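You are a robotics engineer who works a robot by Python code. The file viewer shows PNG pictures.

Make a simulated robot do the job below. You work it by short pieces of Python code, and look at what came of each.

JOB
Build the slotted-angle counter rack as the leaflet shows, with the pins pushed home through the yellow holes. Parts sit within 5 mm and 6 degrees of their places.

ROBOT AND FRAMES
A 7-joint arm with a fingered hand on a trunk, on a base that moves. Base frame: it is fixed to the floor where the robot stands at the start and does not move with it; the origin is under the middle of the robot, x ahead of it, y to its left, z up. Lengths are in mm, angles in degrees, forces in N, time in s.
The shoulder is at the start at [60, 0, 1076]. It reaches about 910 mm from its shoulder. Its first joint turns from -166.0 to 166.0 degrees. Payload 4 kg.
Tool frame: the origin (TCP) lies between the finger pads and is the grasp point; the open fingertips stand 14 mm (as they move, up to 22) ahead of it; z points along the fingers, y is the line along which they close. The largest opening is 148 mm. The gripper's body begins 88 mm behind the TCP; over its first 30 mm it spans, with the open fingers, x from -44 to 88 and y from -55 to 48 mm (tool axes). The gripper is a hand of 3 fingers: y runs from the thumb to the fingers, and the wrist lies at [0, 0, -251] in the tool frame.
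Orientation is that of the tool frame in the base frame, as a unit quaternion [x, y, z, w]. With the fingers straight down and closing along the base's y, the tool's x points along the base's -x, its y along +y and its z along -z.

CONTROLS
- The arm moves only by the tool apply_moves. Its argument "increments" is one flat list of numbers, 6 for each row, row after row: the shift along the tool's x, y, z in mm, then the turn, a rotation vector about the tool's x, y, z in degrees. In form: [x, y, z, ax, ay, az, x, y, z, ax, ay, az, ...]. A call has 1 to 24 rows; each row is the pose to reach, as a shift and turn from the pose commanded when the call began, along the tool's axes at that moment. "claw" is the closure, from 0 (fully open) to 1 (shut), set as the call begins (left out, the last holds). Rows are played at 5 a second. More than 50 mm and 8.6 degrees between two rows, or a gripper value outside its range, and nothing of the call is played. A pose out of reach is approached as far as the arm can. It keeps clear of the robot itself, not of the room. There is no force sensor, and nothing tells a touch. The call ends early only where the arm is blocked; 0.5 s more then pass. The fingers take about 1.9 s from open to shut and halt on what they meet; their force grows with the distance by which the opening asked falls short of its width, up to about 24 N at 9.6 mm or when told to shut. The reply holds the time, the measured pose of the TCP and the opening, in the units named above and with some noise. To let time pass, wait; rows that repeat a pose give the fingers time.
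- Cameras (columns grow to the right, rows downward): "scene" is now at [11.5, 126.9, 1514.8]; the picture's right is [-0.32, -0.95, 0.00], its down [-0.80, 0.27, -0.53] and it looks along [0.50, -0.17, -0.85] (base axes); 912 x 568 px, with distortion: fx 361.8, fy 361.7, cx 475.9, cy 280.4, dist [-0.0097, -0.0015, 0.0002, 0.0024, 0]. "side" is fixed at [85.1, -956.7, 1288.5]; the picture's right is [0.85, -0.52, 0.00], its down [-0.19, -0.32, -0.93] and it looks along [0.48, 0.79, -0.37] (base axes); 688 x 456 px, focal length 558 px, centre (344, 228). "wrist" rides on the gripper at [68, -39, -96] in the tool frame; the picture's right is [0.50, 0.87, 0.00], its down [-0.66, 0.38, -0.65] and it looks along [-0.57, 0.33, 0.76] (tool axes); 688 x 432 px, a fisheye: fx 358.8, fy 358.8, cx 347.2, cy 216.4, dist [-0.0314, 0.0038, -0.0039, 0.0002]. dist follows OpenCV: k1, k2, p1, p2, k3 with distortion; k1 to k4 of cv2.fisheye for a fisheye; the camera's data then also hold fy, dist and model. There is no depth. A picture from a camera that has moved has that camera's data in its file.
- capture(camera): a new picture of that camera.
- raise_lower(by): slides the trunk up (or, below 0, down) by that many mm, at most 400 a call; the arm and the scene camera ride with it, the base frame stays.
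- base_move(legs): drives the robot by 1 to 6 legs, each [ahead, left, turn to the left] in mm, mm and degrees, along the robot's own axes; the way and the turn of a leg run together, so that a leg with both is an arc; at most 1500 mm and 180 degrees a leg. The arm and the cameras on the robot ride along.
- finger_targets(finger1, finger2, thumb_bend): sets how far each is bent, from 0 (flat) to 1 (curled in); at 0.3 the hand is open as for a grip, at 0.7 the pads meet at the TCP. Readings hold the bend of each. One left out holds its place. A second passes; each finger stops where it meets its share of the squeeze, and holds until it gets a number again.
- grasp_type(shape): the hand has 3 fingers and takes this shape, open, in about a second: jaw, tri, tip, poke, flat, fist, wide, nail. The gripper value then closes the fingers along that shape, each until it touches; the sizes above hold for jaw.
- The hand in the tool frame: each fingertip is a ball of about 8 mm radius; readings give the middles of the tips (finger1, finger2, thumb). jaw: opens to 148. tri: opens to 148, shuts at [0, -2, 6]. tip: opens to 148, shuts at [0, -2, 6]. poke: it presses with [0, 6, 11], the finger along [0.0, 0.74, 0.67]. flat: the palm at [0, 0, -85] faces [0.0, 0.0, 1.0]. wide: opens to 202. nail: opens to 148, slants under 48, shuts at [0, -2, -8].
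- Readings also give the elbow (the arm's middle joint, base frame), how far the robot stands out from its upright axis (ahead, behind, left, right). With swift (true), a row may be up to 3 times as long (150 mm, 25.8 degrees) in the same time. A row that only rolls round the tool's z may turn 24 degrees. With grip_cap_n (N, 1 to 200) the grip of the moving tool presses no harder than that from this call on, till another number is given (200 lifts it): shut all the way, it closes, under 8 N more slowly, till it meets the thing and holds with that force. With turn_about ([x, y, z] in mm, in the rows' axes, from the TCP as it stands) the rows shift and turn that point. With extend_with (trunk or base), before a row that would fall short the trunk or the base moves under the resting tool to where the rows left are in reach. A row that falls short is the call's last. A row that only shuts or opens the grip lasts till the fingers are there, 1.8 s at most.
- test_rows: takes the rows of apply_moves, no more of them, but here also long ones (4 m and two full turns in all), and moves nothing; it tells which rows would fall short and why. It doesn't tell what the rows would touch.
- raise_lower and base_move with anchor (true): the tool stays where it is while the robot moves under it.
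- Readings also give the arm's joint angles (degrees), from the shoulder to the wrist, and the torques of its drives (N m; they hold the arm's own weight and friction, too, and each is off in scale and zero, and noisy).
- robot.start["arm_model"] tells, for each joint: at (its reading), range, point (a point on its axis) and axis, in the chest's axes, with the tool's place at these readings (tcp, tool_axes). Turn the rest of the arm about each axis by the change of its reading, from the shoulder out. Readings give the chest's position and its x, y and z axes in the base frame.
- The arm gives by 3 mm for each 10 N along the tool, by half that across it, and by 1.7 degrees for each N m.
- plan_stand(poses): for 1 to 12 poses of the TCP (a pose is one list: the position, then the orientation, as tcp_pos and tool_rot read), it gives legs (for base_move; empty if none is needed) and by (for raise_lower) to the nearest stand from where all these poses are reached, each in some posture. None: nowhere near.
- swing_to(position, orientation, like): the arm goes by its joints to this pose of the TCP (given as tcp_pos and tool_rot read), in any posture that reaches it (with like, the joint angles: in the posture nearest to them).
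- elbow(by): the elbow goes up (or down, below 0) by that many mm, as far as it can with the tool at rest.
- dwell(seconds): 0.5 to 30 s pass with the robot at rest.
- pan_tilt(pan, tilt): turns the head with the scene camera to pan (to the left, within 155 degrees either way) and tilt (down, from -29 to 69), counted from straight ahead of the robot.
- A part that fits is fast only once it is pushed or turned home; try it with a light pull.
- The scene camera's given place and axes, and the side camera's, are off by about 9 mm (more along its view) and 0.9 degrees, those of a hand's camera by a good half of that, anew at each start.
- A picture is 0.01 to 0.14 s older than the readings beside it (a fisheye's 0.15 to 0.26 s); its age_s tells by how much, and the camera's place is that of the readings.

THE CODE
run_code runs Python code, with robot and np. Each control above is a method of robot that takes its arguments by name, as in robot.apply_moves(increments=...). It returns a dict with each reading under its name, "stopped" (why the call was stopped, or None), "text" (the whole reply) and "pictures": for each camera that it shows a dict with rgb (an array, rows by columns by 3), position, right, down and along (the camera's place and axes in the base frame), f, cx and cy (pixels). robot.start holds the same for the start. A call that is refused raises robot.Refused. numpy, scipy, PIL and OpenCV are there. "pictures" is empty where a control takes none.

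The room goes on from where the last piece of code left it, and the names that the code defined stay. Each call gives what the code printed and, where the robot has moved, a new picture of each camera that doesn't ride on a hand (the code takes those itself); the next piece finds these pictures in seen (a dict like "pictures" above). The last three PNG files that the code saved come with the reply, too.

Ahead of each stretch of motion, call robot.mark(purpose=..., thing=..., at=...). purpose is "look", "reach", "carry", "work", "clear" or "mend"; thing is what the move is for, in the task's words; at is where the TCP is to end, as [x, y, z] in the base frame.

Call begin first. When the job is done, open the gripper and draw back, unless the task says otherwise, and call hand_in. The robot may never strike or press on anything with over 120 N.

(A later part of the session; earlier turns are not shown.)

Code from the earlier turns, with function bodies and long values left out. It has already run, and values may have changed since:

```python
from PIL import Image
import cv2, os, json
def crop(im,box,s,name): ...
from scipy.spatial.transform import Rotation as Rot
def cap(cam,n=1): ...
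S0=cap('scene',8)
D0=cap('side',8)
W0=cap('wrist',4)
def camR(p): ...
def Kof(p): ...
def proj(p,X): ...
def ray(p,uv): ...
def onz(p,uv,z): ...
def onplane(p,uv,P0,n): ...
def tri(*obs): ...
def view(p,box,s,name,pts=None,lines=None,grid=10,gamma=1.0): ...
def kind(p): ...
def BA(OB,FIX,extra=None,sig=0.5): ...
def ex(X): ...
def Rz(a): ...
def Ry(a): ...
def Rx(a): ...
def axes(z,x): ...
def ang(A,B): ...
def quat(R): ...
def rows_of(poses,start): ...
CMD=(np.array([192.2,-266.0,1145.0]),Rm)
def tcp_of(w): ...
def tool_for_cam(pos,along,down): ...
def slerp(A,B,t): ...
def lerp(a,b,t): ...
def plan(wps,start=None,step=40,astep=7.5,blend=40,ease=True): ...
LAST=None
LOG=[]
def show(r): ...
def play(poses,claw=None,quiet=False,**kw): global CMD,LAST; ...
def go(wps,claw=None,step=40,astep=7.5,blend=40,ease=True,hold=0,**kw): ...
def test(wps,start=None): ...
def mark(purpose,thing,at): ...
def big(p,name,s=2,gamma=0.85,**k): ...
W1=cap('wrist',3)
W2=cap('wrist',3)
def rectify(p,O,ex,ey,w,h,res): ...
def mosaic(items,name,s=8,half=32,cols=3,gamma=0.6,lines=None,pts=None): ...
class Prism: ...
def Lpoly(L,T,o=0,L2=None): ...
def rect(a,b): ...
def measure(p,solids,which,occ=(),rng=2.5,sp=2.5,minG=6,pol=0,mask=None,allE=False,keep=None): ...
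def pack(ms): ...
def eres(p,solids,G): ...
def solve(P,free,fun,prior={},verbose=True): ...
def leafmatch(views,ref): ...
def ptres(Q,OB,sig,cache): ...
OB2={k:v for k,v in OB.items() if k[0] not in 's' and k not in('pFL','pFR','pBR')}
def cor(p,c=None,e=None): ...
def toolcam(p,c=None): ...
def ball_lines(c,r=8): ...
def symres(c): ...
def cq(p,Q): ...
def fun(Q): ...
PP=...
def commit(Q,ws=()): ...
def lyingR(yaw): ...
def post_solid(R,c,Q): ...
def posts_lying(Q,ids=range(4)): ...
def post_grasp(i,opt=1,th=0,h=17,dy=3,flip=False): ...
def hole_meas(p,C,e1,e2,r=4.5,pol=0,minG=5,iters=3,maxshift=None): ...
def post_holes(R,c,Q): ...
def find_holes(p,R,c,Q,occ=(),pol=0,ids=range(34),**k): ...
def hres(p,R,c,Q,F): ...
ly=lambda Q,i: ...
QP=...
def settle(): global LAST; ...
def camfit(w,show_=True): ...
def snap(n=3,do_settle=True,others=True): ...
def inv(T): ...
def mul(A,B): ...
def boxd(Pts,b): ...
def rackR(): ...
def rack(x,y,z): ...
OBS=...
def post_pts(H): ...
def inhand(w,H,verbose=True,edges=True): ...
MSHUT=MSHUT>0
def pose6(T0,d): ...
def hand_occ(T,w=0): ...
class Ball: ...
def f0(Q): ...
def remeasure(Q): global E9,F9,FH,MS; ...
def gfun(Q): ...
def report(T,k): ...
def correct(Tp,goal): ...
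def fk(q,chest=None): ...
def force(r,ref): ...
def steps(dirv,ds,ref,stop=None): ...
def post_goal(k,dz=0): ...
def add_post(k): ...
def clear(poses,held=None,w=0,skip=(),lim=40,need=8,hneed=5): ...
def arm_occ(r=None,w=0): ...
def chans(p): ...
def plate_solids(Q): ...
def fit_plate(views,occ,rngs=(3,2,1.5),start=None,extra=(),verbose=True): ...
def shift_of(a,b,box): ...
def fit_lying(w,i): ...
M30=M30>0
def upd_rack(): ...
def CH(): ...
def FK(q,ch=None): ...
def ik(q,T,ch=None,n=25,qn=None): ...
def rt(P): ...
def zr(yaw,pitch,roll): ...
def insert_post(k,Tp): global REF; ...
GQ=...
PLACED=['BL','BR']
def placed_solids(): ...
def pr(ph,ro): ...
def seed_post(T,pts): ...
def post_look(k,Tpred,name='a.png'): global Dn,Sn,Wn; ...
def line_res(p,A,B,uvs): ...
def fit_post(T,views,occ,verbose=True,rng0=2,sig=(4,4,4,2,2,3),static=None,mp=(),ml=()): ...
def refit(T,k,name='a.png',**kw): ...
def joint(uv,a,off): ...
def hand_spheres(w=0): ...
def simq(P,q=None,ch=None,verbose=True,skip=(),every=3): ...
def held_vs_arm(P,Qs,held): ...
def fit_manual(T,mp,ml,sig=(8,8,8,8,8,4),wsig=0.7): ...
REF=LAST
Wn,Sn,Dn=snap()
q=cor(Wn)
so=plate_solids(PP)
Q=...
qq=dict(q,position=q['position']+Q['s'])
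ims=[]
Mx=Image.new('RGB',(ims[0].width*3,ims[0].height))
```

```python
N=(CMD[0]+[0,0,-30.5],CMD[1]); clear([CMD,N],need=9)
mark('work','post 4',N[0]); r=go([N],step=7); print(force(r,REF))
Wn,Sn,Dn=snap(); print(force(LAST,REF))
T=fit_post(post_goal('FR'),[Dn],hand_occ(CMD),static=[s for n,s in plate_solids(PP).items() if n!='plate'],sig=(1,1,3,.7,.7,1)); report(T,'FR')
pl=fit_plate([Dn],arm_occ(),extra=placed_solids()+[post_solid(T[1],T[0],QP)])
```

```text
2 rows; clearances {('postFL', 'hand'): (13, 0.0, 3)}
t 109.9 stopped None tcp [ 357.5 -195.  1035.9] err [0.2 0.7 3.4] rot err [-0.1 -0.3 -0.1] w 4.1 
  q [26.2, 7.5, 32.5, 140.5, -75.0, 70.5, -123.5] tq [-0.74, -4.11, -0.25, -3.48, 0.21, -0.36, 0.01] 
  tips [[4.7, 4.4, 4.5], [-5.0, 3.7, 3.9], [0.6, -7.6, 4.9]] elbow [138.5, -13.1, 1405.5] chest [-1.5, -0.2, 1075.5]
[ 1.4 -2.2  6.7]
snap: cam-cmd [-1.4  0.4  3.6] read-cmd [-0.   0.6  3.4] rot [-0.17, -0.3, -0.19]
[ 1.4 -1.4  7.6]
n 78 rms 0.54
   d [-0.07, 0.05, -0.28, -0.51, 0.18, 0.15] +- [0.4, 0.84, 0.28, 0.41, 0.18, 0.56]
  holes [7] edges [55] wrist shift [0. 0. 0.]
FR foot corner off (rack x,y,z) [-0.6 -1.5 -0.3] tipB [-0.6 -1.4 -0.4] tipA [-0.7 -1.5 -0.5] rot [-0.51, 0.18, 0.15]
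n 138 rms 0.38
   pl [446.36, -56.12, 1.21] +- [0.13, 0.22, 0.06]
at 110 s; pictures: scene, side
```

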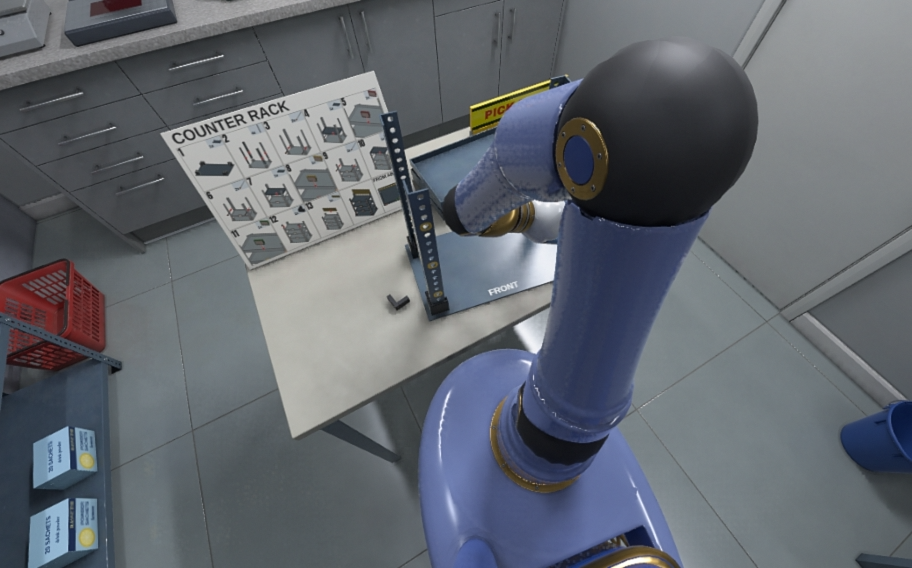

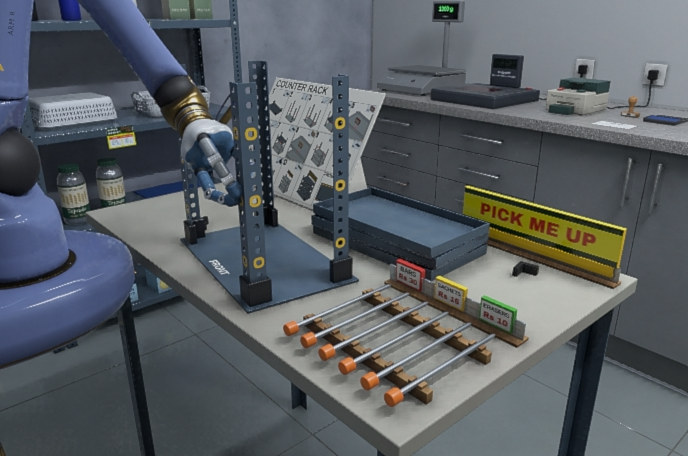

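```python
add_post('FR'); PLACED.append('FR')
up=(CMD[0]+[0,0,3],CMD[1]); R1=Rx(18)@CMD[1]; print(R1[:,2])
back=(up[0]+[0,30,12],R1)
out=(np.array([290,-150,1085.]),Rx(35)@CMD[1])
P=plan([back+(10,),out],start=up,step=30,astep=6); clear(P,w=30,skip=['postFR'],need=9); clear(P[3:],w=30,need=5); Qs=simq(P)
mark('clear','post 4',out[0]); play([up],claw=0.8,quiet=True); play([CMD],claw=0.8,quiet=True) if LAST['gripper_width']<24 else None
r=play(P)
_,X=ptres(GQ,OB2,1,{id(p):cor(p) for p in (S0,D0,W0,W1,W2)})
for n in X: print(n,X[n])
print([np.linalg.norm(X[a]-X[b]).round(1) for a,b in (('tFL','tFR'),('tBL','tBR'),('tFL','tBL'),('tFR','tBR'),('hL','hR'),('head0','tip0'),('head3','tip3'),('head0','head5'))])
```

```text
[ 0.1 -0.7 -0.7]
8 rows; clearances {('postFL', 'hand'): (14, 0.0, 3)}
5 rows; clearances {('postFR', 'hand'): (9, 0.0, 5)}
0 [  27    5   33  140  -72   68 -127] err 0.0 elbow [ 122.  -11. 1408.]
3 [  28   -6   28  135  -49   56 -152] err 0.0 elbow [  62.   17. 1414.]
6 [ -20  -23  -22  136  -40   67 -166] err 0.0 elbow [ -32.  -47. 1398.]
7 [ -23  -26  -24  135  -40   69 -166] err 0.0 elbow [ -42.  -60. 1394.]
forearm clearance {'postFL': (15, 0)} max q4 140
t 113.9 stopped None tcp [ 289.7 -150.8 1086.1] err [-0.3 -0.8  1.1] rot err [ 0.1 -0.1  0.2] w 31.7 
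  q [-8.3, -23.8, -14.2, 135.3, -34.9, 65.2, -172.6] tq [0.11, -0.2, 0.7, -6.88, -0.48, -0.11, -0.02] 
  tips [[20.4, 11.6, 6.2], [-19.9, 11.6, 5.0], [-0.1, -22.9, 5.0]] elbow [-41.7, -21.4, 1398.2] chest [-1.2, -0.6, 1075.0]
tFL [599.8  23.  911.1]
tFR [ 657.3 -291.1  914.8]
tBR [ 825.6 -256.8  915. ]
tBL [759.7  47.1 915.2]
hL [ 861.1 -147.3  954.5]
hR [ 920.9 -466.2  956.3]
tabFL [199.5 402.9 849.9]
tabFR [ 382.2 -576.3  850. ]
post1n [271.6 186.  850.7]
post1f [604.9 249.3 851.7]
head0 [ 373.5 -332.5  869.5]
tip0 [ 571.  -296.6  869.7]
head1 [ 380.8 -372.   869.9]
tip1 [ 579.2 -335.9  870. ]
head2 [ 387.8 -410.   869.4]
tip2 [ 587.3 -374.7  869.8]
head3 [ 395.  -450.4  870.2]
tip3 [ 594.6 -414.   869.1]
head4 [ 402.6 -490.9  869.8]
tip4 [ 601.4 -454.9  869.8]
head5 [ 410.4 -529.6  869.2]
tip5 [ 609.  -494.4  869.5]
[np.float64(319.4), np.float64(310.9), np.float64(161.7), np.float64(171.8), np.float64(324.5), np.float64(200.7), np.float64(202.8), np.float64(200.5)]
at 114 s; pictures: scene, side
```

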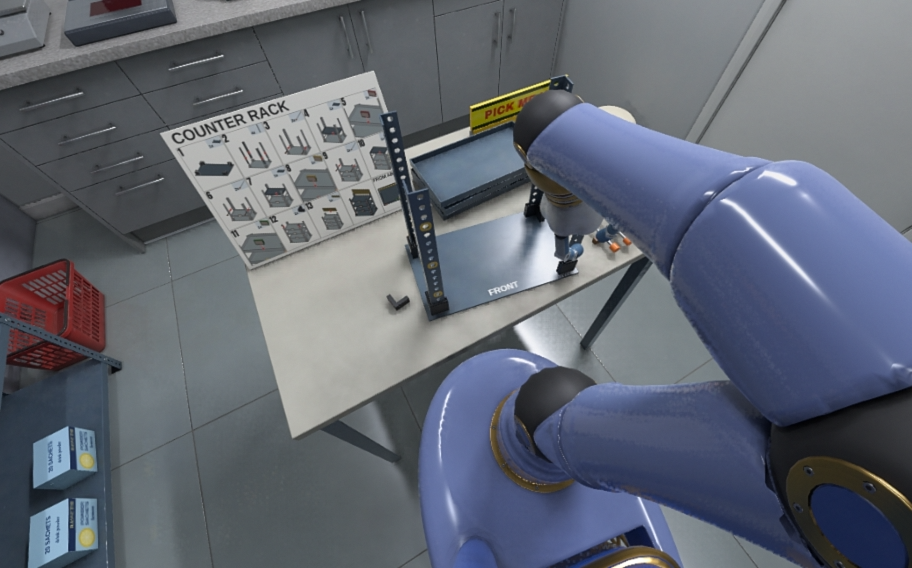

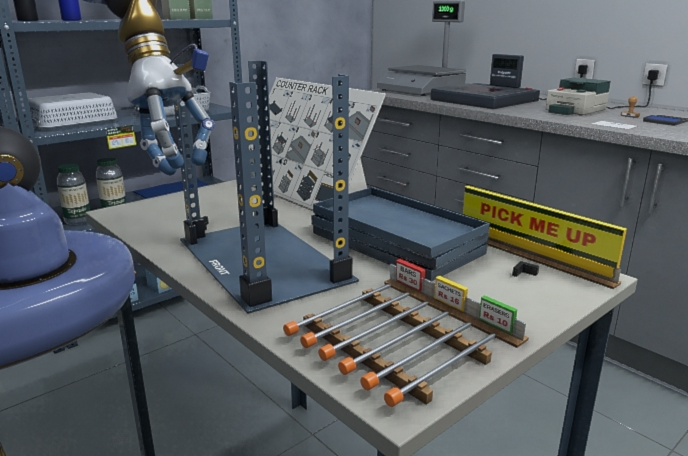

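```python
Sp=cap('scene',4); Dp=cap('side',4)
mark('look','floor behind the robot',CMD[0])
r=robot.pan_tilt(pan=-150,tilt=55); print(r['stopped'],r['head pan, tilt'],r['stands out'])
SB=cap('scene',2); print(SB['position'])
g_=np.array([(x,y,0) for x in range(-1200,201,200) for y in range(-1000,601,200)],float)
q=cor(SB); g_=g_[(g_-q['position'])@q['along']>200]
view(q,(0,0,912,568),1.5,'a.png',pts=g_,grid=0,gamma=0.8,lines=[((-750,-750,0),(-750,400,0)),((-750,-750,0),(100,-750,0))])
```

```text
None [-150.0, 55.1] [354.0, 285.0, 351.0, 261.0]
[-128.8  111.4 1518.3]
at 116 s; pictures: scene, side, a.png
```

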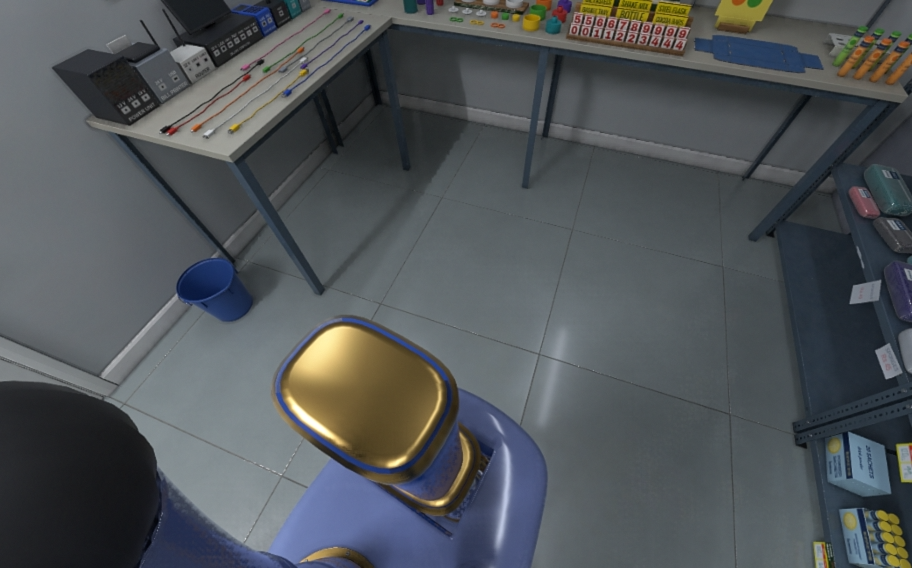

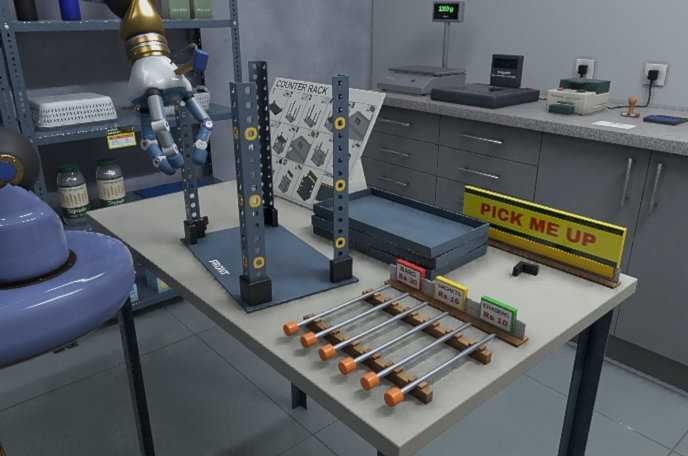

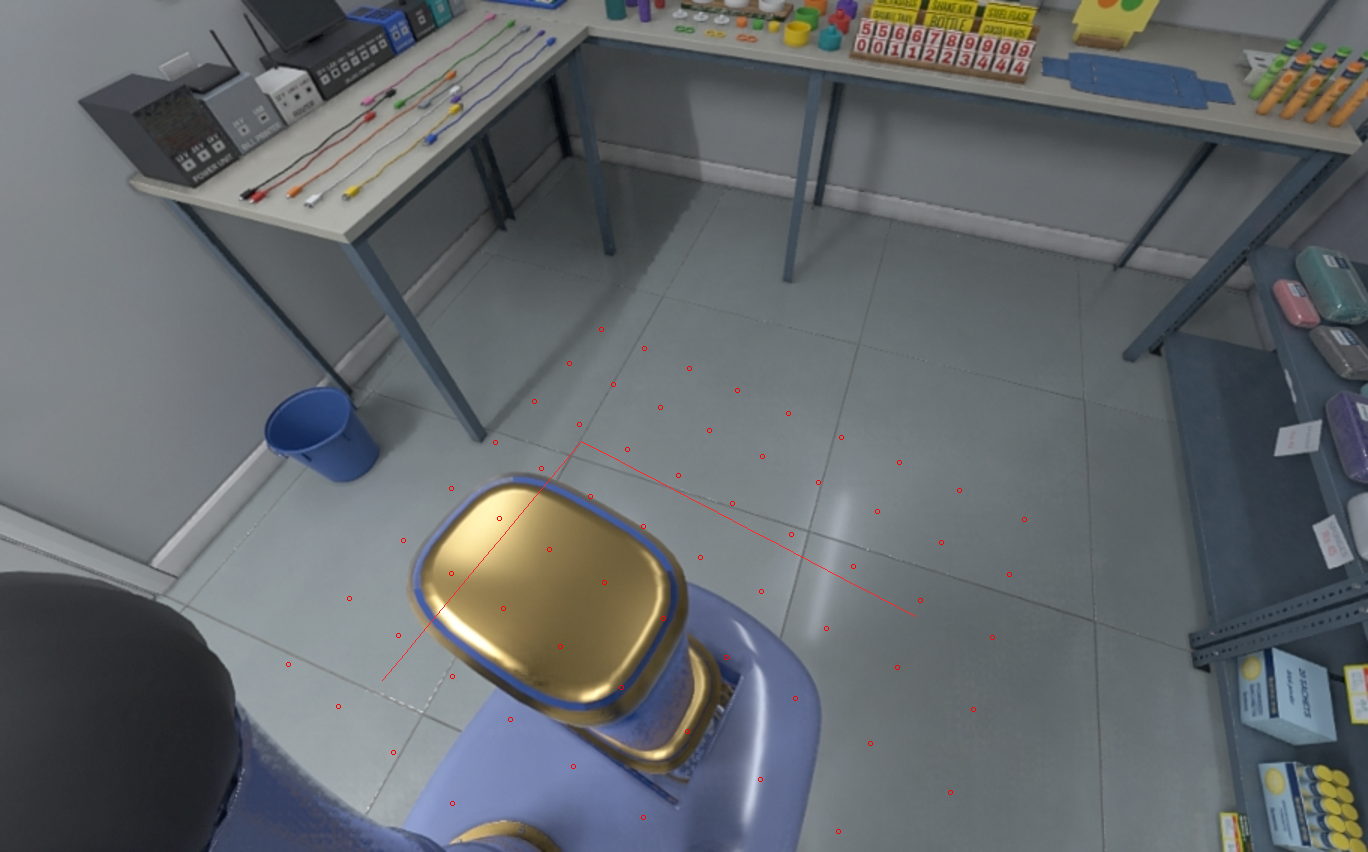

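```python
PIN_YAW=10.35; pu=Rz(PIN_YAW)[:,0]; pv=Rz(PIN_YAW)[:,1]
HEAD=[X['head%d'%i] for i in range(6)]
def hole(side,lev,back=False): return rack(89 if back else -89,144.1*side,76+100*lev)
ch=(np.array([-440,-330,1076.]),np.eye(3))
def path_pin(i,side,lev):
    g=(HEAD[i],zr(PIN_YAW,78,150)); Ri=zr(1.2,90,150); h=hole(side,lev)
    return [(g[0]-g[1][:,2]*50,g[1]),g,(g[0]+[0,0,45],g[1]),(np.array([130,-300,h[2]+10]),Ri),(h-[220,4.6,0],Ri),(h-[110,2.3,0],Ri),(h-[10,0,0],Ri)]
for i,side,lev in [(0,-1,0),(1,1,0),(4,-1,2),(5,1,2)]:
    W_=path_pin(i,side,lev); q0,e=ik([0,30,0,100,0,-50,60],W_[0],ch,n=100); P_=plan(W_[1:],start=W_[0],blend=0,ease=False); print(i,side,lev); Qs=simq(P_,q=q0,ch=ch,every=5,skip=['pins','table'])
clear([(CMD[0]+np.array([-440,-330,0])*t,CMD[1]) for t in np.linspace(0,1,30)],w=30,skip=['trunk','column'],need=-99)
```

```text
0 -1 0
0 [  5  64  -1  88 -20 -51  70] err 0.0 elbow [ -63. -358. 1192.]
5 [  1  50   0 120  -7 -75  61] err 0.0 elbow [ -97. -337. 1263.]
10 [  -7   54   13  135   14 -100   51] err 0.0 elbow [ -91. -286. 1248.]
15 [  7  65  29 100   5 -73  33] err 0.0 elbow [ -62. -351. 1191.]
16 [  6  67  28  90   5 -67  32] err 0.0 elbow [ -57. -346. 1176.]
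forearm clearance {} max q4 140
1 1 0
0 [  9  65  -1  84 -26 -50  74] err 0.0 elbow [ -63. -380. 1184.]
5 [  4  51   0 119 -10 -74  62] err 0.0 elbow [ -98. -349. 1262.]
10 [  -6   53   15  136   14 -101   50] err 0.0 elbow [ -94. -290. 1252.]
15 [-20  63  33 113  31 -99  31] err 0.0 elbow [ -93. -203. 1203.]
20 [-17  86  58  77  12 -88   0] err 0.0 elbow [ -65. -205. 1082.]
23 [-24  93  58  40  10 -62  -4] err 0.0 elbow [ -86. -167. 1038.]
forearm clearance {} max q4 140
4 -1 2
0 [ 19  72  -4  67 -44 -47  91] err 0.0 elbow [ -68. -441. 1145.]
5 [ 14  44  -3 106 -27 -56  75] err 0.0 elbow [-126. -393. 1291.]
10 [  2  16   1 139  -4 -63  61] err 0.0 elbow [-253. -335. 1390.]
15 [-11  19  10 130  22 -62  46] err 0.0 elbow [-241. -295. 1383.]
19 [ -9  38   7  96  19 -46  42] err 0.0 elbow [-149. -289. 1320.]
forearm clearance {} max q4 144
5 1 2
0 [ 22  76  -4  58 -51 -46  98] err 0.0 elbow [ -71. -460. 1123.]
5 [ 17  47  -2 101 -32 -55  78] err 0.0 elbow [-120. -411. 1278.]
10 [  6  20   1 136  -9 -63  63] err 0.0 elbow [-234. -345. 1381.]
15 [-14  12  15 139  31 -66  43] err 0.0 elbow [-278. -294. 1397.]
20 [-33  31  23 112  54 -74  21] err 0.0 elbow [-220. -208. 1348.]
25 [-34  50  21  74  52 -62   6] err 0.0 elbow [-154. -163. 1265.]
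27 [-33  62  20  50  54 -51  -4] err 0.0 elbow [-123. -150. 1203.]
forearm clearance {} max q4 145
30 rows; clearances {('postFR', 'hand'): (22, 0.0, 4)}
at 116 s; pictures: none, as the robot has not moved
```

```python
def base(legs,**kw):
    global CMD,LAST
    b0=np.array(LAST['robot x, y, heading']); r=robot.base_move(legs=legs,**kw); LAST=r; LOG.append((CMD,{k:v for k,v in r.items() if k!='pictures'}))
    CMD=(np.array(r['tcp_pos']),Rot.from_quat(r['tool_rot']).as_matrix()); print('base',b0,'->',r['robot x, y, heading'],r['stopped'],'tcp',CMD[0],'chest',r['chest position']); upd_body(); return r
def upd_body():
    c,R=CH(); OBS['trunk']=(c+R@[30,0,-296],R,np.array([185,190,150.])); OBS['column']=(c+R@[60,0,-36],R,np.array([75,75,120.]))
def swing(T,like=None):
    global CMD,LAST
    a=dict(position=[float(v) for v in T[0]],orientation=quat(T[1]))
    if like is not None: a['like']=[float(v) for v in like]
    r=robot.swing_to(**a); LAST=r; CMD=(np.array(T[0],float),T[1]); LOG.append((CMD,{k:v for k,v in r.items() if k!='pictures'})); show(r); return r
mark('reach','pin 1',(-165,-430,1085))
base([[-455,-280,0]])
r=robot.pan_tilt(pan=0,tilt=36)
BETA=12
Rg=zr(PIN_YAW,90-BETA,150); pre=(HEAD[0]-pu*150+[0,0,55],Rg)
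q0,e=ik([0,30,0,100,0,-50,60],pre,n=100); print(q0,e)
qa=np.array(LAST['joint angles']); Pj=[FK(qa+(q0-qa)*t)[0] for t in np.linspace(0,1,15)]; print(np.array([p[0] for p in Pj[::2]])); clear(Pj,w=30,need=30)
mark('reach','pin 1',pre[0]); swing(pre,q0)
Wn,Sn,Dn=snap(); Wn['mask']=M30
big(cor(Wn),'a.png',pts=HEAD+[X['tip%d'%i] for i in range(6)],lines=sum([s.lines() for s in placed_solids()],[]))
```

```text
base [-0.8  1.8 -0.2] -> [-463.8, -282.1, -0.3] None tcp [-173.3 -434.9 1085.7] chest [-463.0, -281.9, 1075.0]
[ 13.6  48.   -4.1 114.6 -30.4 -64.   71.6] 0.001075374224015744
[[-173.2 -434.7 1085.8]
 [ -83.2 -427.6 1065.3]
 [   0.9 -416.2 1041.3]
 [  75.4 -401.5 1015. ]
 [ 137.3 -385.6  988.3]
 [ 184.  -371.3  963.3]
 [ 214.  -361.7  941.8]
 [ 226.  -359.5  924.5]]
15 rows; clearances {}
t 127.2 stopped None tcp [ 225.5 -358.6  925.5] err [-0.5  0.9  1. ] rot err [ 0.3  0.1 -0.3] w 31.8 
  q [15.1, 47.8, -2.4, 114.8, -30.4, -63.5, 70.7] tq [-0.27, -15.29, -0.24, -3.98, 0.19, -1.04, -0.03] 
  tips [[20.4, 11.6, 6.2], [-19.9, 11.6, 5.0], [-0.1, -22.9, 5.0]] elbow [-137.4, -356.9, 1280.7] chest [-462.7, -281.3, 1075.3]
snap: cam-cmd [-0.3 -0.2  0.3] read-cmd [-0.6  0.7  0.9] rot [-0.01, 0.15, -0.28]
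at 128 s; pictures: scene, side, a.png
```

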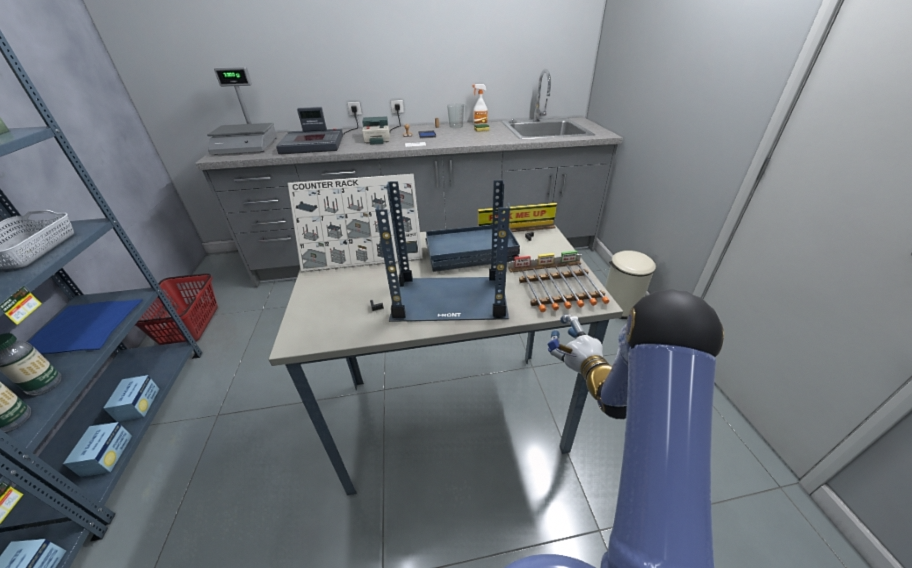

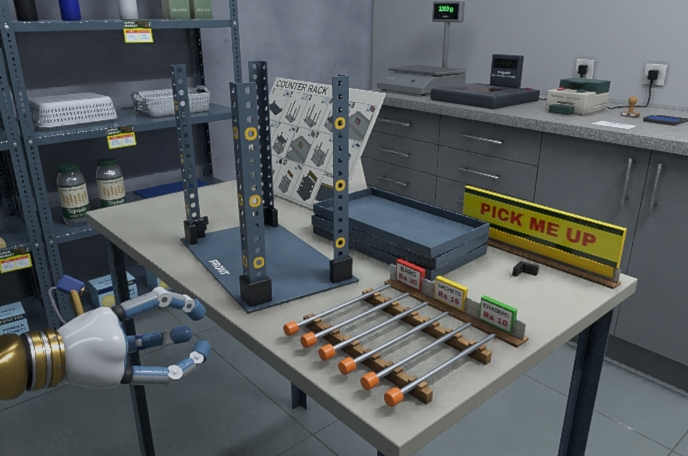

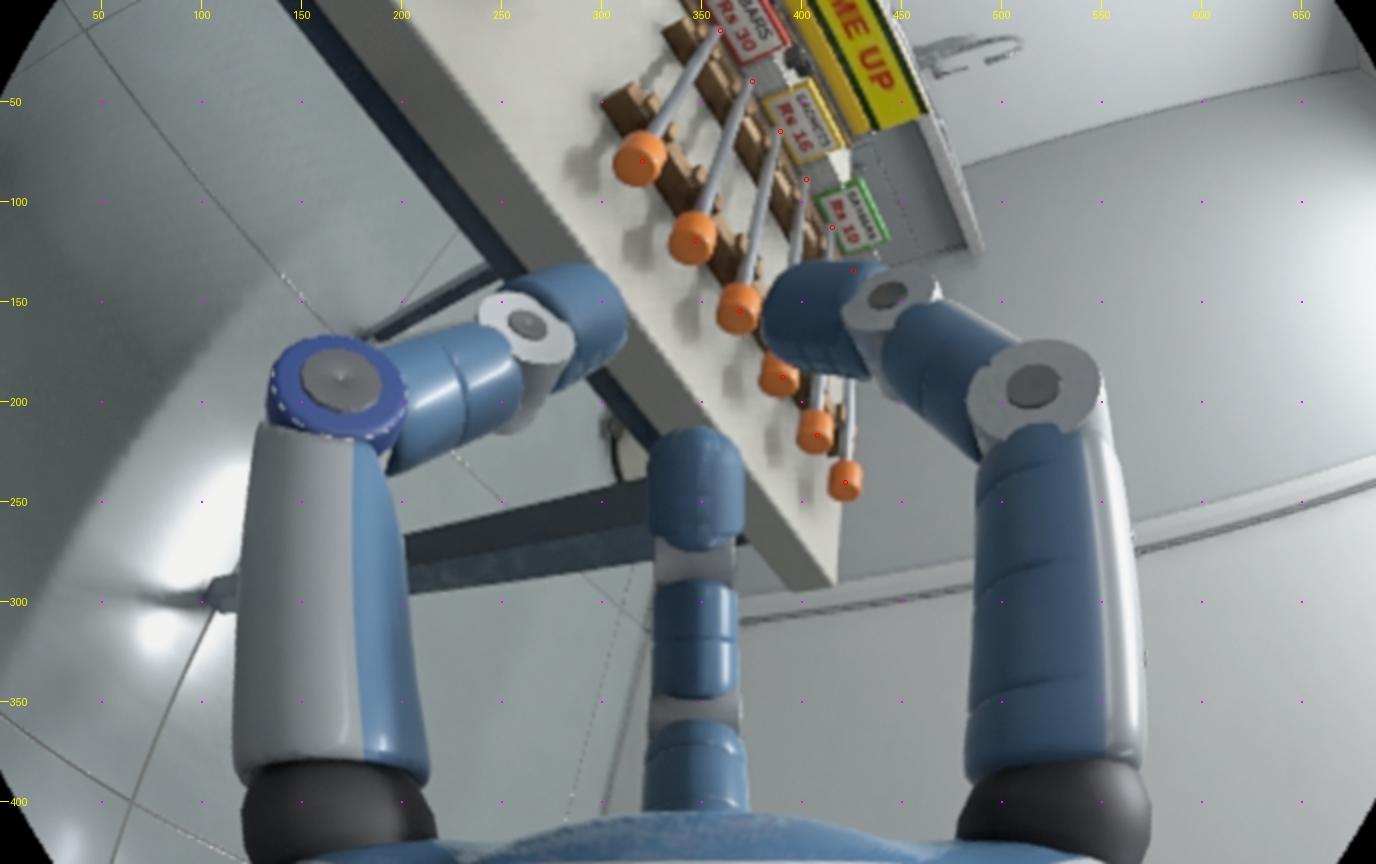

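```python
def orange_pts(p,c,rad):
    im=p.get('raw',p)['rgb'].astype(np.float32); u,v=int(c[0]),int(c[1]); x0,y0=max(0,u-rad),max(0,v-rad); A=im[y0:v+rad,x0:u+rad]
    o=(A[...,0]-A[...,2])/(A.sum(2)+30); s=6; O=cv2.resize(o,None,fx=s,fy=s,interpolation=cv2.INTER_CUBIC)
    cx,cy=int((c[0]-x0+.5)*s),int((c[1]-y0+.5)*s); m=(O>0.16).astype(np.uint8); n,lab=cv2.connectedComponents(m); m=(lab==lab[cy,cx]).astype(np.uint8)
    ct=max(cv2.findContours(m,cv2.RETR_EXTERNAL,cv2.CHAIN_APPROX_NONE)[0],key=len)[:,0].astype(float)
    return (ct+.5)/s-.5+[x0,y0]
TH=np.linspace(0,2*np.pi,32,endpoint=False); CIRC=np.c_[np.cos(TH),np.sin(TH),0*TH]
PIN=dict(hr=9.,hl=16.,sr=3.,sl=194.)
def pin_frame(j,d):
    d=np.array(d,float)/np.linalg.norm(d); return np.array(j,float),axes(d,(0,0,1) if abs(d[2])<.7 else (1,0,0))
def head_pts(T,Q=None): Q=Q or PIN; return np.r_[CIRC*Q['hr'],CIRC*Q['hr']-[0,0,Q['hl']]]@T[1].T+T[0]
def pin_lines(T,p=None,Q=None):
    Q=Q or PIN; H_=head_pts(T,Q); L=[(H_[i],H_[(i+1)%32]) for i in range(32)]+[(H_[32+i],H_[32+(i+1)%32]) for i in range(32)]
    d=T[1][:,2]; n=np.cross(d,T[0]-p['position']); n/=np.linalg.norm(n)
    return L+[(T[0]+n*s*Q['sr'],T[0]+n*s*Q['sr']+d*Q['sl']) for s in (1,-1)]+[(T[0]+d*Q['sl']-n*Q['sr'],T[0]+d*Q['sl']+n*Q['sr'])]
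def rest_pin(i,Q=None): Q=Q or PIN; return pin_frame(HEAD[i]+pu*Q['hl']/2,pu)
vs=[cor(Wn),cor(D0),cor(W1)]
mosaic([(vs[0],HEAD[0])],'a.png',s=12,half=30,cols=1,gamma=0.8,lines=pin_lines(rest_pin(0),vs[0]))
mosaic([(vs[1],HEAD[5]),(vs[1],X['tip5'])],'b.png',s=18,half=18,cols=2,gamma=0.8,lines=pin_lines(rest_pin(5),vs[1]))
mosaic([(vs[2],HEAD[1]+pu*10),(vs[2],X['tip3'])],'c.png',s=12,half=28,cols=2,gamma=0.8,lines=pin_lines(rest_pin(1),vs[2])+pin_lines(rest_pin(3),vs[2]))
```

```text
at 128 s; pictures: a.png, b.png, c.png
```

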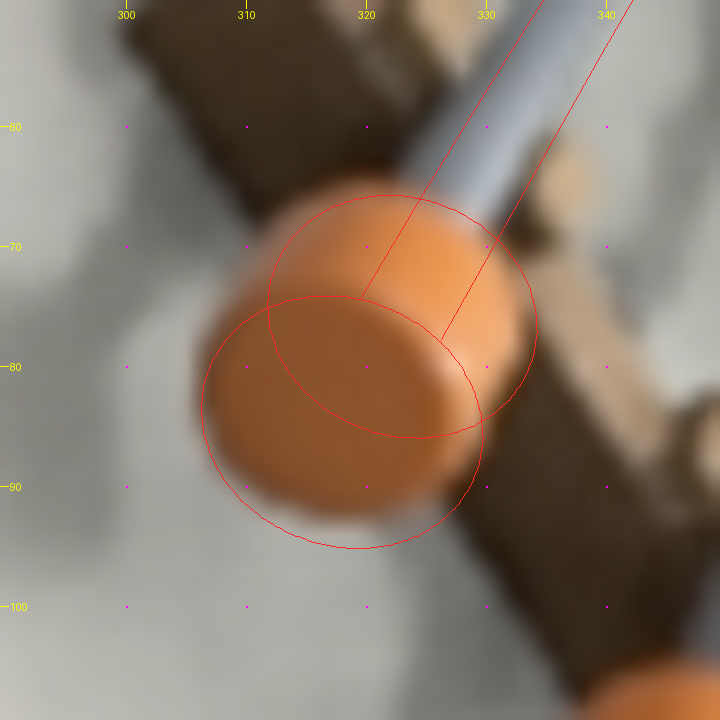

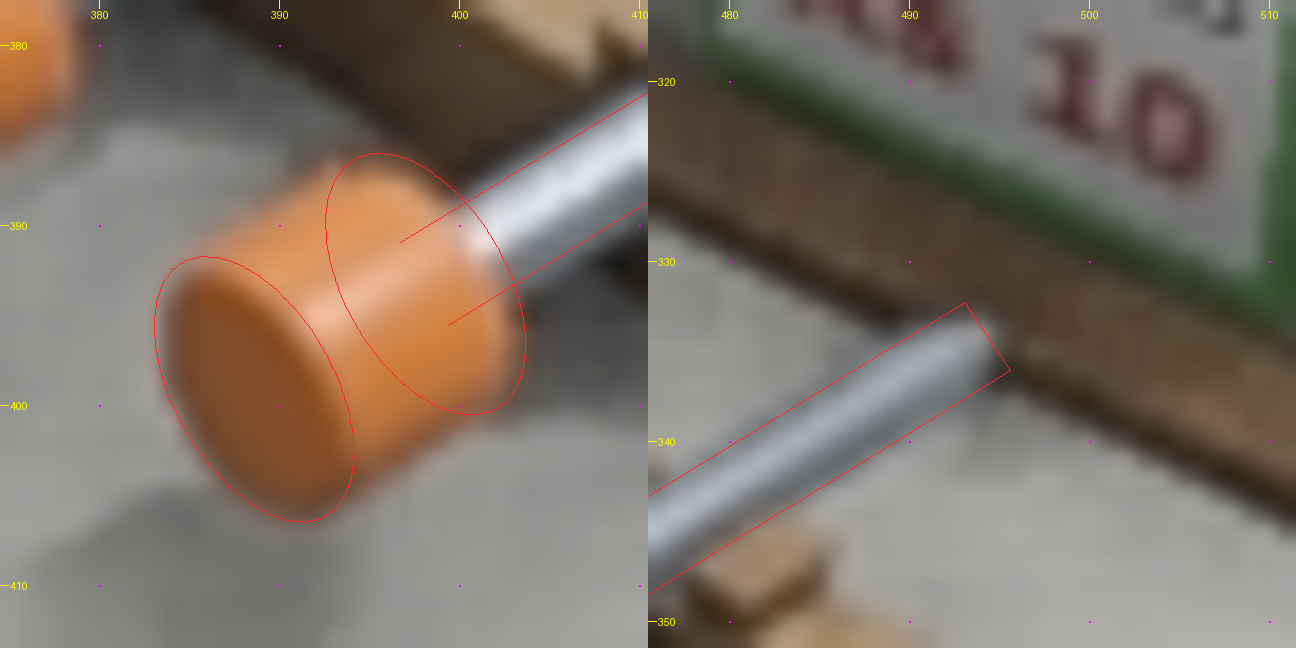

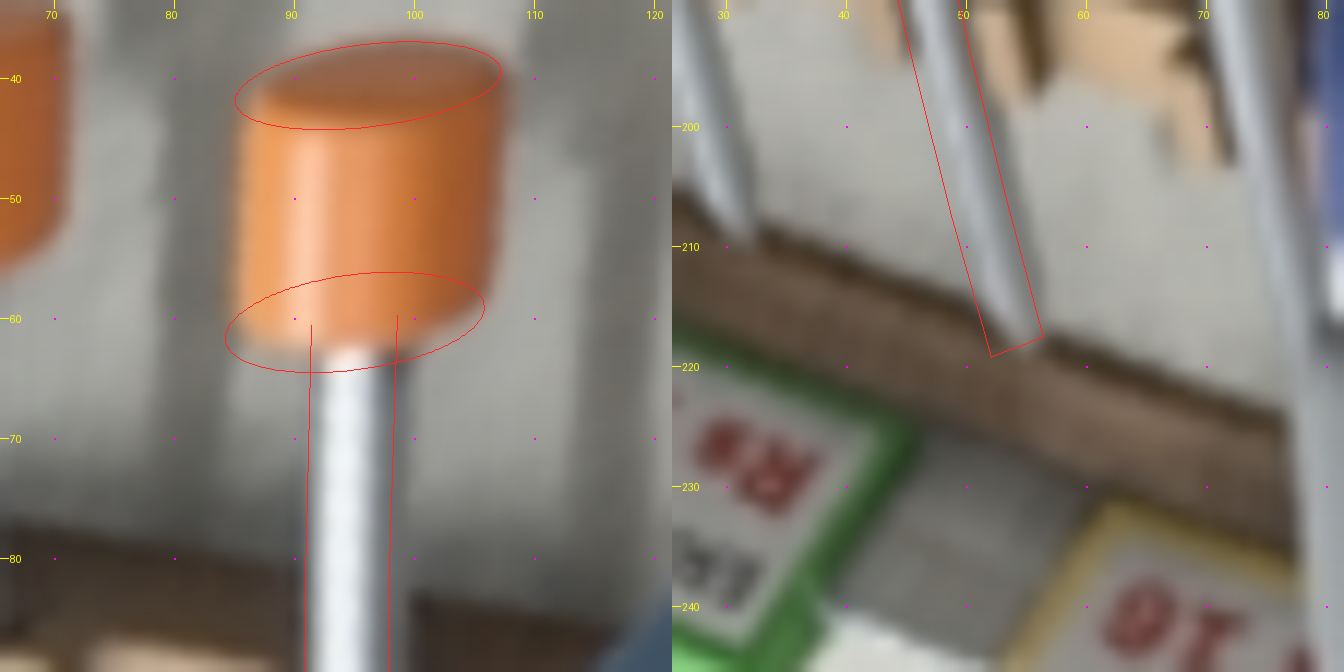

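```python
PIN['hl']=15.5; PIN['hr']=8.9
BETA=15; ROLL=150
def pin_grasp(hc,h0=15,al=-3.5,r=20.5):
    R=zr(PIN_YAW,90-BETA,ROLL); upv=R@[np.cos(np.radians(30)),np.sin(np.radians(30)),0]
    low=hc+pu*al+np.array([0,0,h0-19.6])      # middle between the two lower tips
    return low+upv*r/2-R[:,2]*6,R
def head_meas(p,T,dirs=None):
    hp=proj(p,head_pts(T)); c=hp.mean(0); ct=orange_pts(p,c,int(np.abs(hp-c).max()*1.5+4)); N_=CIRC[:,:2]; hm=(ct@N_.T).max(0); h0=(hp@N_.T).max(0)
    return N_,hm,hm-h0
def fit_head(views,hc,zsig=0.7,tol=3.5,verbose=True):
    Q={'c':np.array(hc,float)}; Tq=lambda Q:pin_frame(Q['c']+pu*PIN['hl']/2,pu); views=[cor(p) for p in views]
    for it in range(3):
        M_=[]
        for p in views:
            N_,hm,e=head_meas(p,Tq(Q)); sh=np.linalg.lstsq(N_,np.clip(e,-tol*2,tol*2),rcond=None)[0]; ok=abs(e-N_@sh)<tol if it==0 else abs(e)<tol/2; M_.append((p,N_[ok],hm[ok]))
        Q=solve(Q,['c'],lambda Q:np.concatenate([((proj(p,head_pts(Tq(Q)))@N_.T).max(0)-hm)/1.0 for p,N_,hm in M_]),prior={'c':(np.array(hc),np.array([4,4,zsig]))},verbose=verbose and it==2)
    return Q['c']
Wfar=Wn; hc=fit_head([Wn],HEAD[0]); print(hc-HEAD[0])
g=pin_grasp(hc); hov=(g[0]-g[1][:,2]*32,g[1])
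mark('reach','pin 1',hov[0]); go([hov],claw=1-24/148,step=30)
Wn,Sn,Dn=snap(); Wn['mask']=M30
hc1=fit_head([Wn],hc,zsig=2); print(hc1-HEAD[0]); hc2=fit_head([Wn,Wfar],hc,zsig=2); print(hc2-HEAD[0])
q=cor(Wn); view(q,(200,20,500,260),4,'a.png',gamma=0.8,grid=20,lines=pin_lines(pin_frame(hc2+pu*7.75,pu),q)+pin_lines(rest_pin(1),q))
```

```text
n 9 rms 0.48
   c [374.22, -332.36, 869.59] +- [1.46, 1.06, 0.66]
[0.7 0.2 0. ]
t 129.3 stopped None tcp [ 339.2 -339.3  884.7] err [ 1.9 -0.2 -0. ] rot err [-0.3  0.1  0.1] w 23.4 
  q [11.6, 61.1, 0.5, 87.4, -29.9, -46.2, 75.1] tq [-0.67, -19.54, -0.09, -5.16, 0.24, -0.92, -0.01] 
  tips [[17.0, 10.1, 5.8], [-16.5, 10.6, 6.3], [-0.6, -20.0, 5.8]] elbow [-95.4, -342.9, 1207.8] chest [-462.6, -281.3, 1075.3]
snap: cam-cmd [ 0.5 -0.9  0.1] read-cmd [ 1.8 -0.2  0.5] rot [-0.21, 0.03, 0.1]
n 10 rms 0.66
   c [374.96, -334.18, 871.04] +- [1.87, 0.91, 1.22]
[ 1.4 -1.6  1.5]
n 12 rms 0.64
   c [375.56, -334.44, 870.6] +- [1.66, 0.77, 1.06]
[ 2.  -1.9  1. ]
at 130 s; pictures: scene, side, a.png
```

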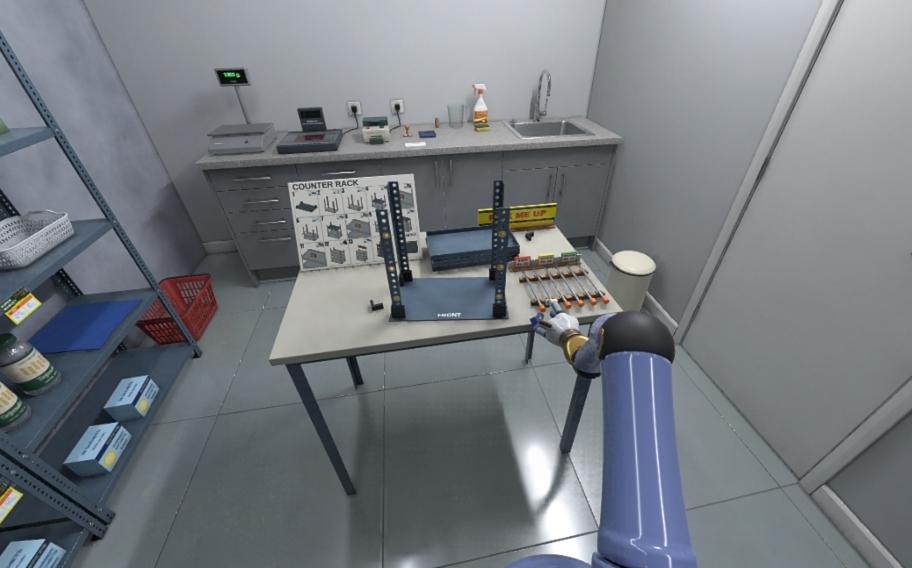

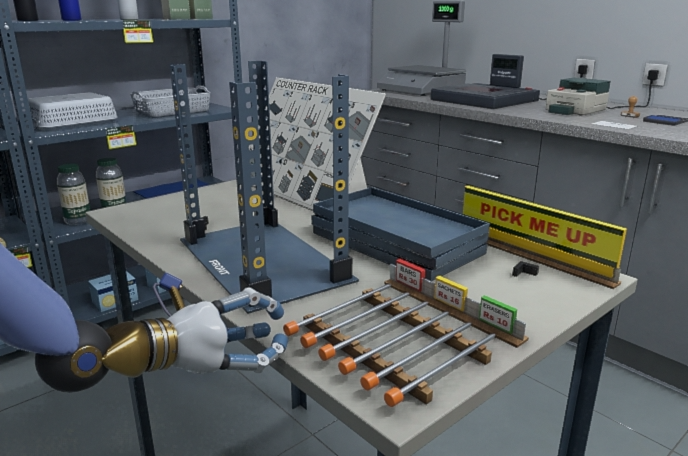

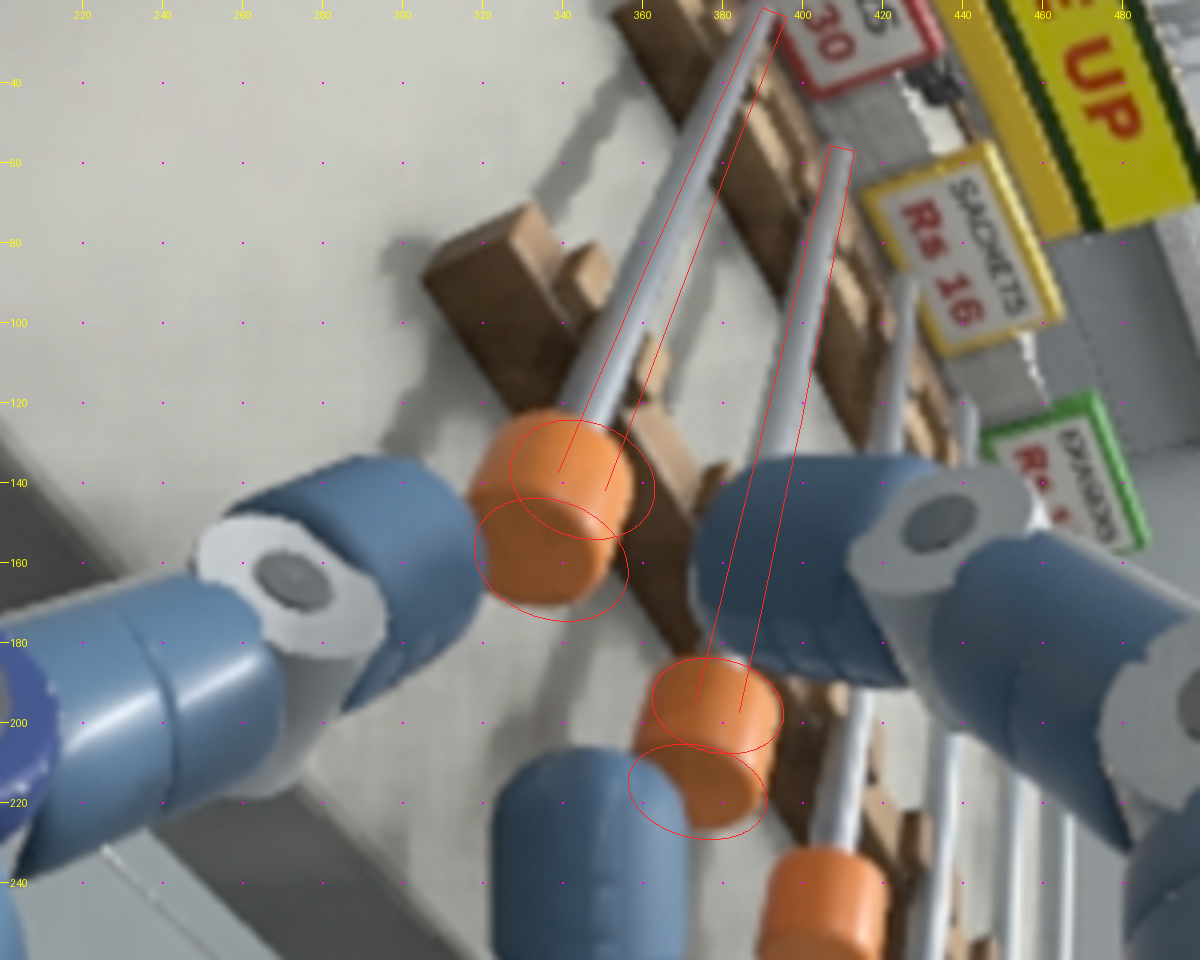

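```python
def orange_pts(p,c,rad):
    im=p.get('raw',p)['rgb'].astype(np.float32); u,v=int(c[0]),int(c[1]); x0,y0=max(0,u-rad),max(0,v-rad); A=im[y0:v+rad,x0:u+rad]
    o=A[...,0]-A[...,1]; s=6; O=cv2.resize(o,None,fx=s,fy=s,interpolation=cv2.INTER_CUBIC)
    cx,cy=int((c[0]-x0+.5)*s),int((c[1]-y0+.5)*s); m=(O>34).astype(np.uint8); n,lab=cv2.connectedComponents(m); m=(lab==lab[cy,cx]).astype(np.uint8)
    ct=max(cv2.findContours(m,cv2.RETR_EXTERNAL,cv2.CHAIN_APPROX_NONE)[0],key=len)[:,0].astype(float)
    return (ct+.5)/s-.5+[x0,y0]
for w in (Wn,Wfar): print(np.round(head_meas(cor(w),rest_pin(0))[2][::2],1))
hc0=fit_head([Wfar],HEAD[0]); hc1=fit_head([Wn],HEAD[0],zsig=1.5); print(hc0-HEAD[0],hc1-HEAD[0]); hc2=fit_head([Wn,Wfar],HEAD[0],zsig=1.5); print(hc2-HEAD[0])
q=cor(Wn); view(q,(280,80,420,240),5,'a.png',gamma=0.8,grid=20,lines=pin_lines(pin_frame(hc1+pu*7.75,pu),q))
```

```text
[-0.3 -0.5 -2.2 -3.  -3.9 -3.  -3.5 -6.  -4.6 -0.2  0.6  1.4  1.5  0.7  1.1  0.5]
[ 0.  -0.5 -1.3 -2.2 -2.5 -2.2 -1.6 -0.9 -0.4  0.4  1.2  1.5  1.5  0.4  0.2  0.6]
n 35 rms 0.43
   c [375.77, -331.51, 869.28] +- [1.35, 0.24, 0.61]
n 32 rms 0.58
   c [378.64, -333.26, 867.5] +- [1.06, 0.38, 0.61]
[ 2.2  1.  -0.3] [ 5.1 -0.7 -2. ]
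n 62 rms 0.65
   c [375.45, -331.96, 869.24] +- [0.74, 0.23, 0.4]
[ 1.9  0.6 -0.3]
at 130 s; pictures: a.png
```

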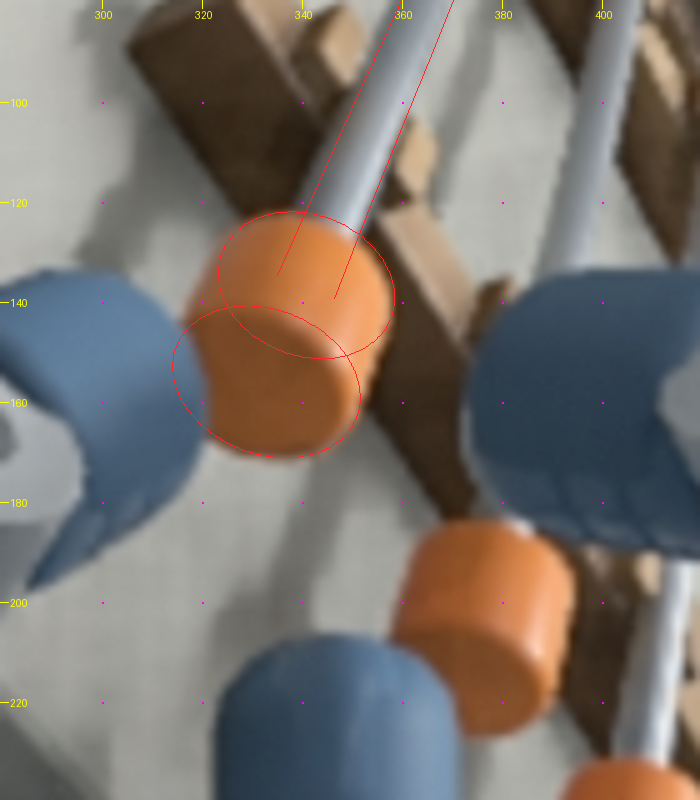

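```python
g=pin_grasp(hc2,al=-3.8,r=20); REF=LAST
mark('reach','pin 1',g[0]); r=go([g],step=12); print(force(r,REF))
Wn,Sn,Dn=snap(); print(force(LAST,REF))
q=cor(Wn); view(q,(220,0,500,290),3.5,'a.png',gamma=0.8,grid=20,lines=pin_lines(pin_frame(hc2+pu*7.75,pu),q)+pin_lines(rest_pin(1),q))
view(Dn,(230,280,340,380),9,'b.png',gamma=0.7)
```

```text
t 131.0 stopped None tcp [ 369.5 -332.8  876.6] err [0.9 0.4 0.7] rot err [-0.1 -0.   0.1] w 23.4 
  q [10.8, 65.5, 1.4, 78.5, -30.6, -41.7, 76.7] tq [-0.55, -19.55, 0.01, -5.69, 0.24, -0.92, -0.03] 
  tips [[17.0, 10.1, 5.8], [-16.5, 10.6, 6.3], [-0.6, -20.0, 5.8]] elbow [-86.5, -340.9, 1183.8] chest [-462.6, -281.3, 1075.3]
[-2.2  0.1  0.4]
snap: cam-cmd [ 0.2 -0.1  2.1] read-cmd [1.  0.6 0.5] rot [-0.2, 0.09, -0.01]
[-0.3  0.1 -0.4]
at 131 s; pictures: scene, side, a.png, b.png
```

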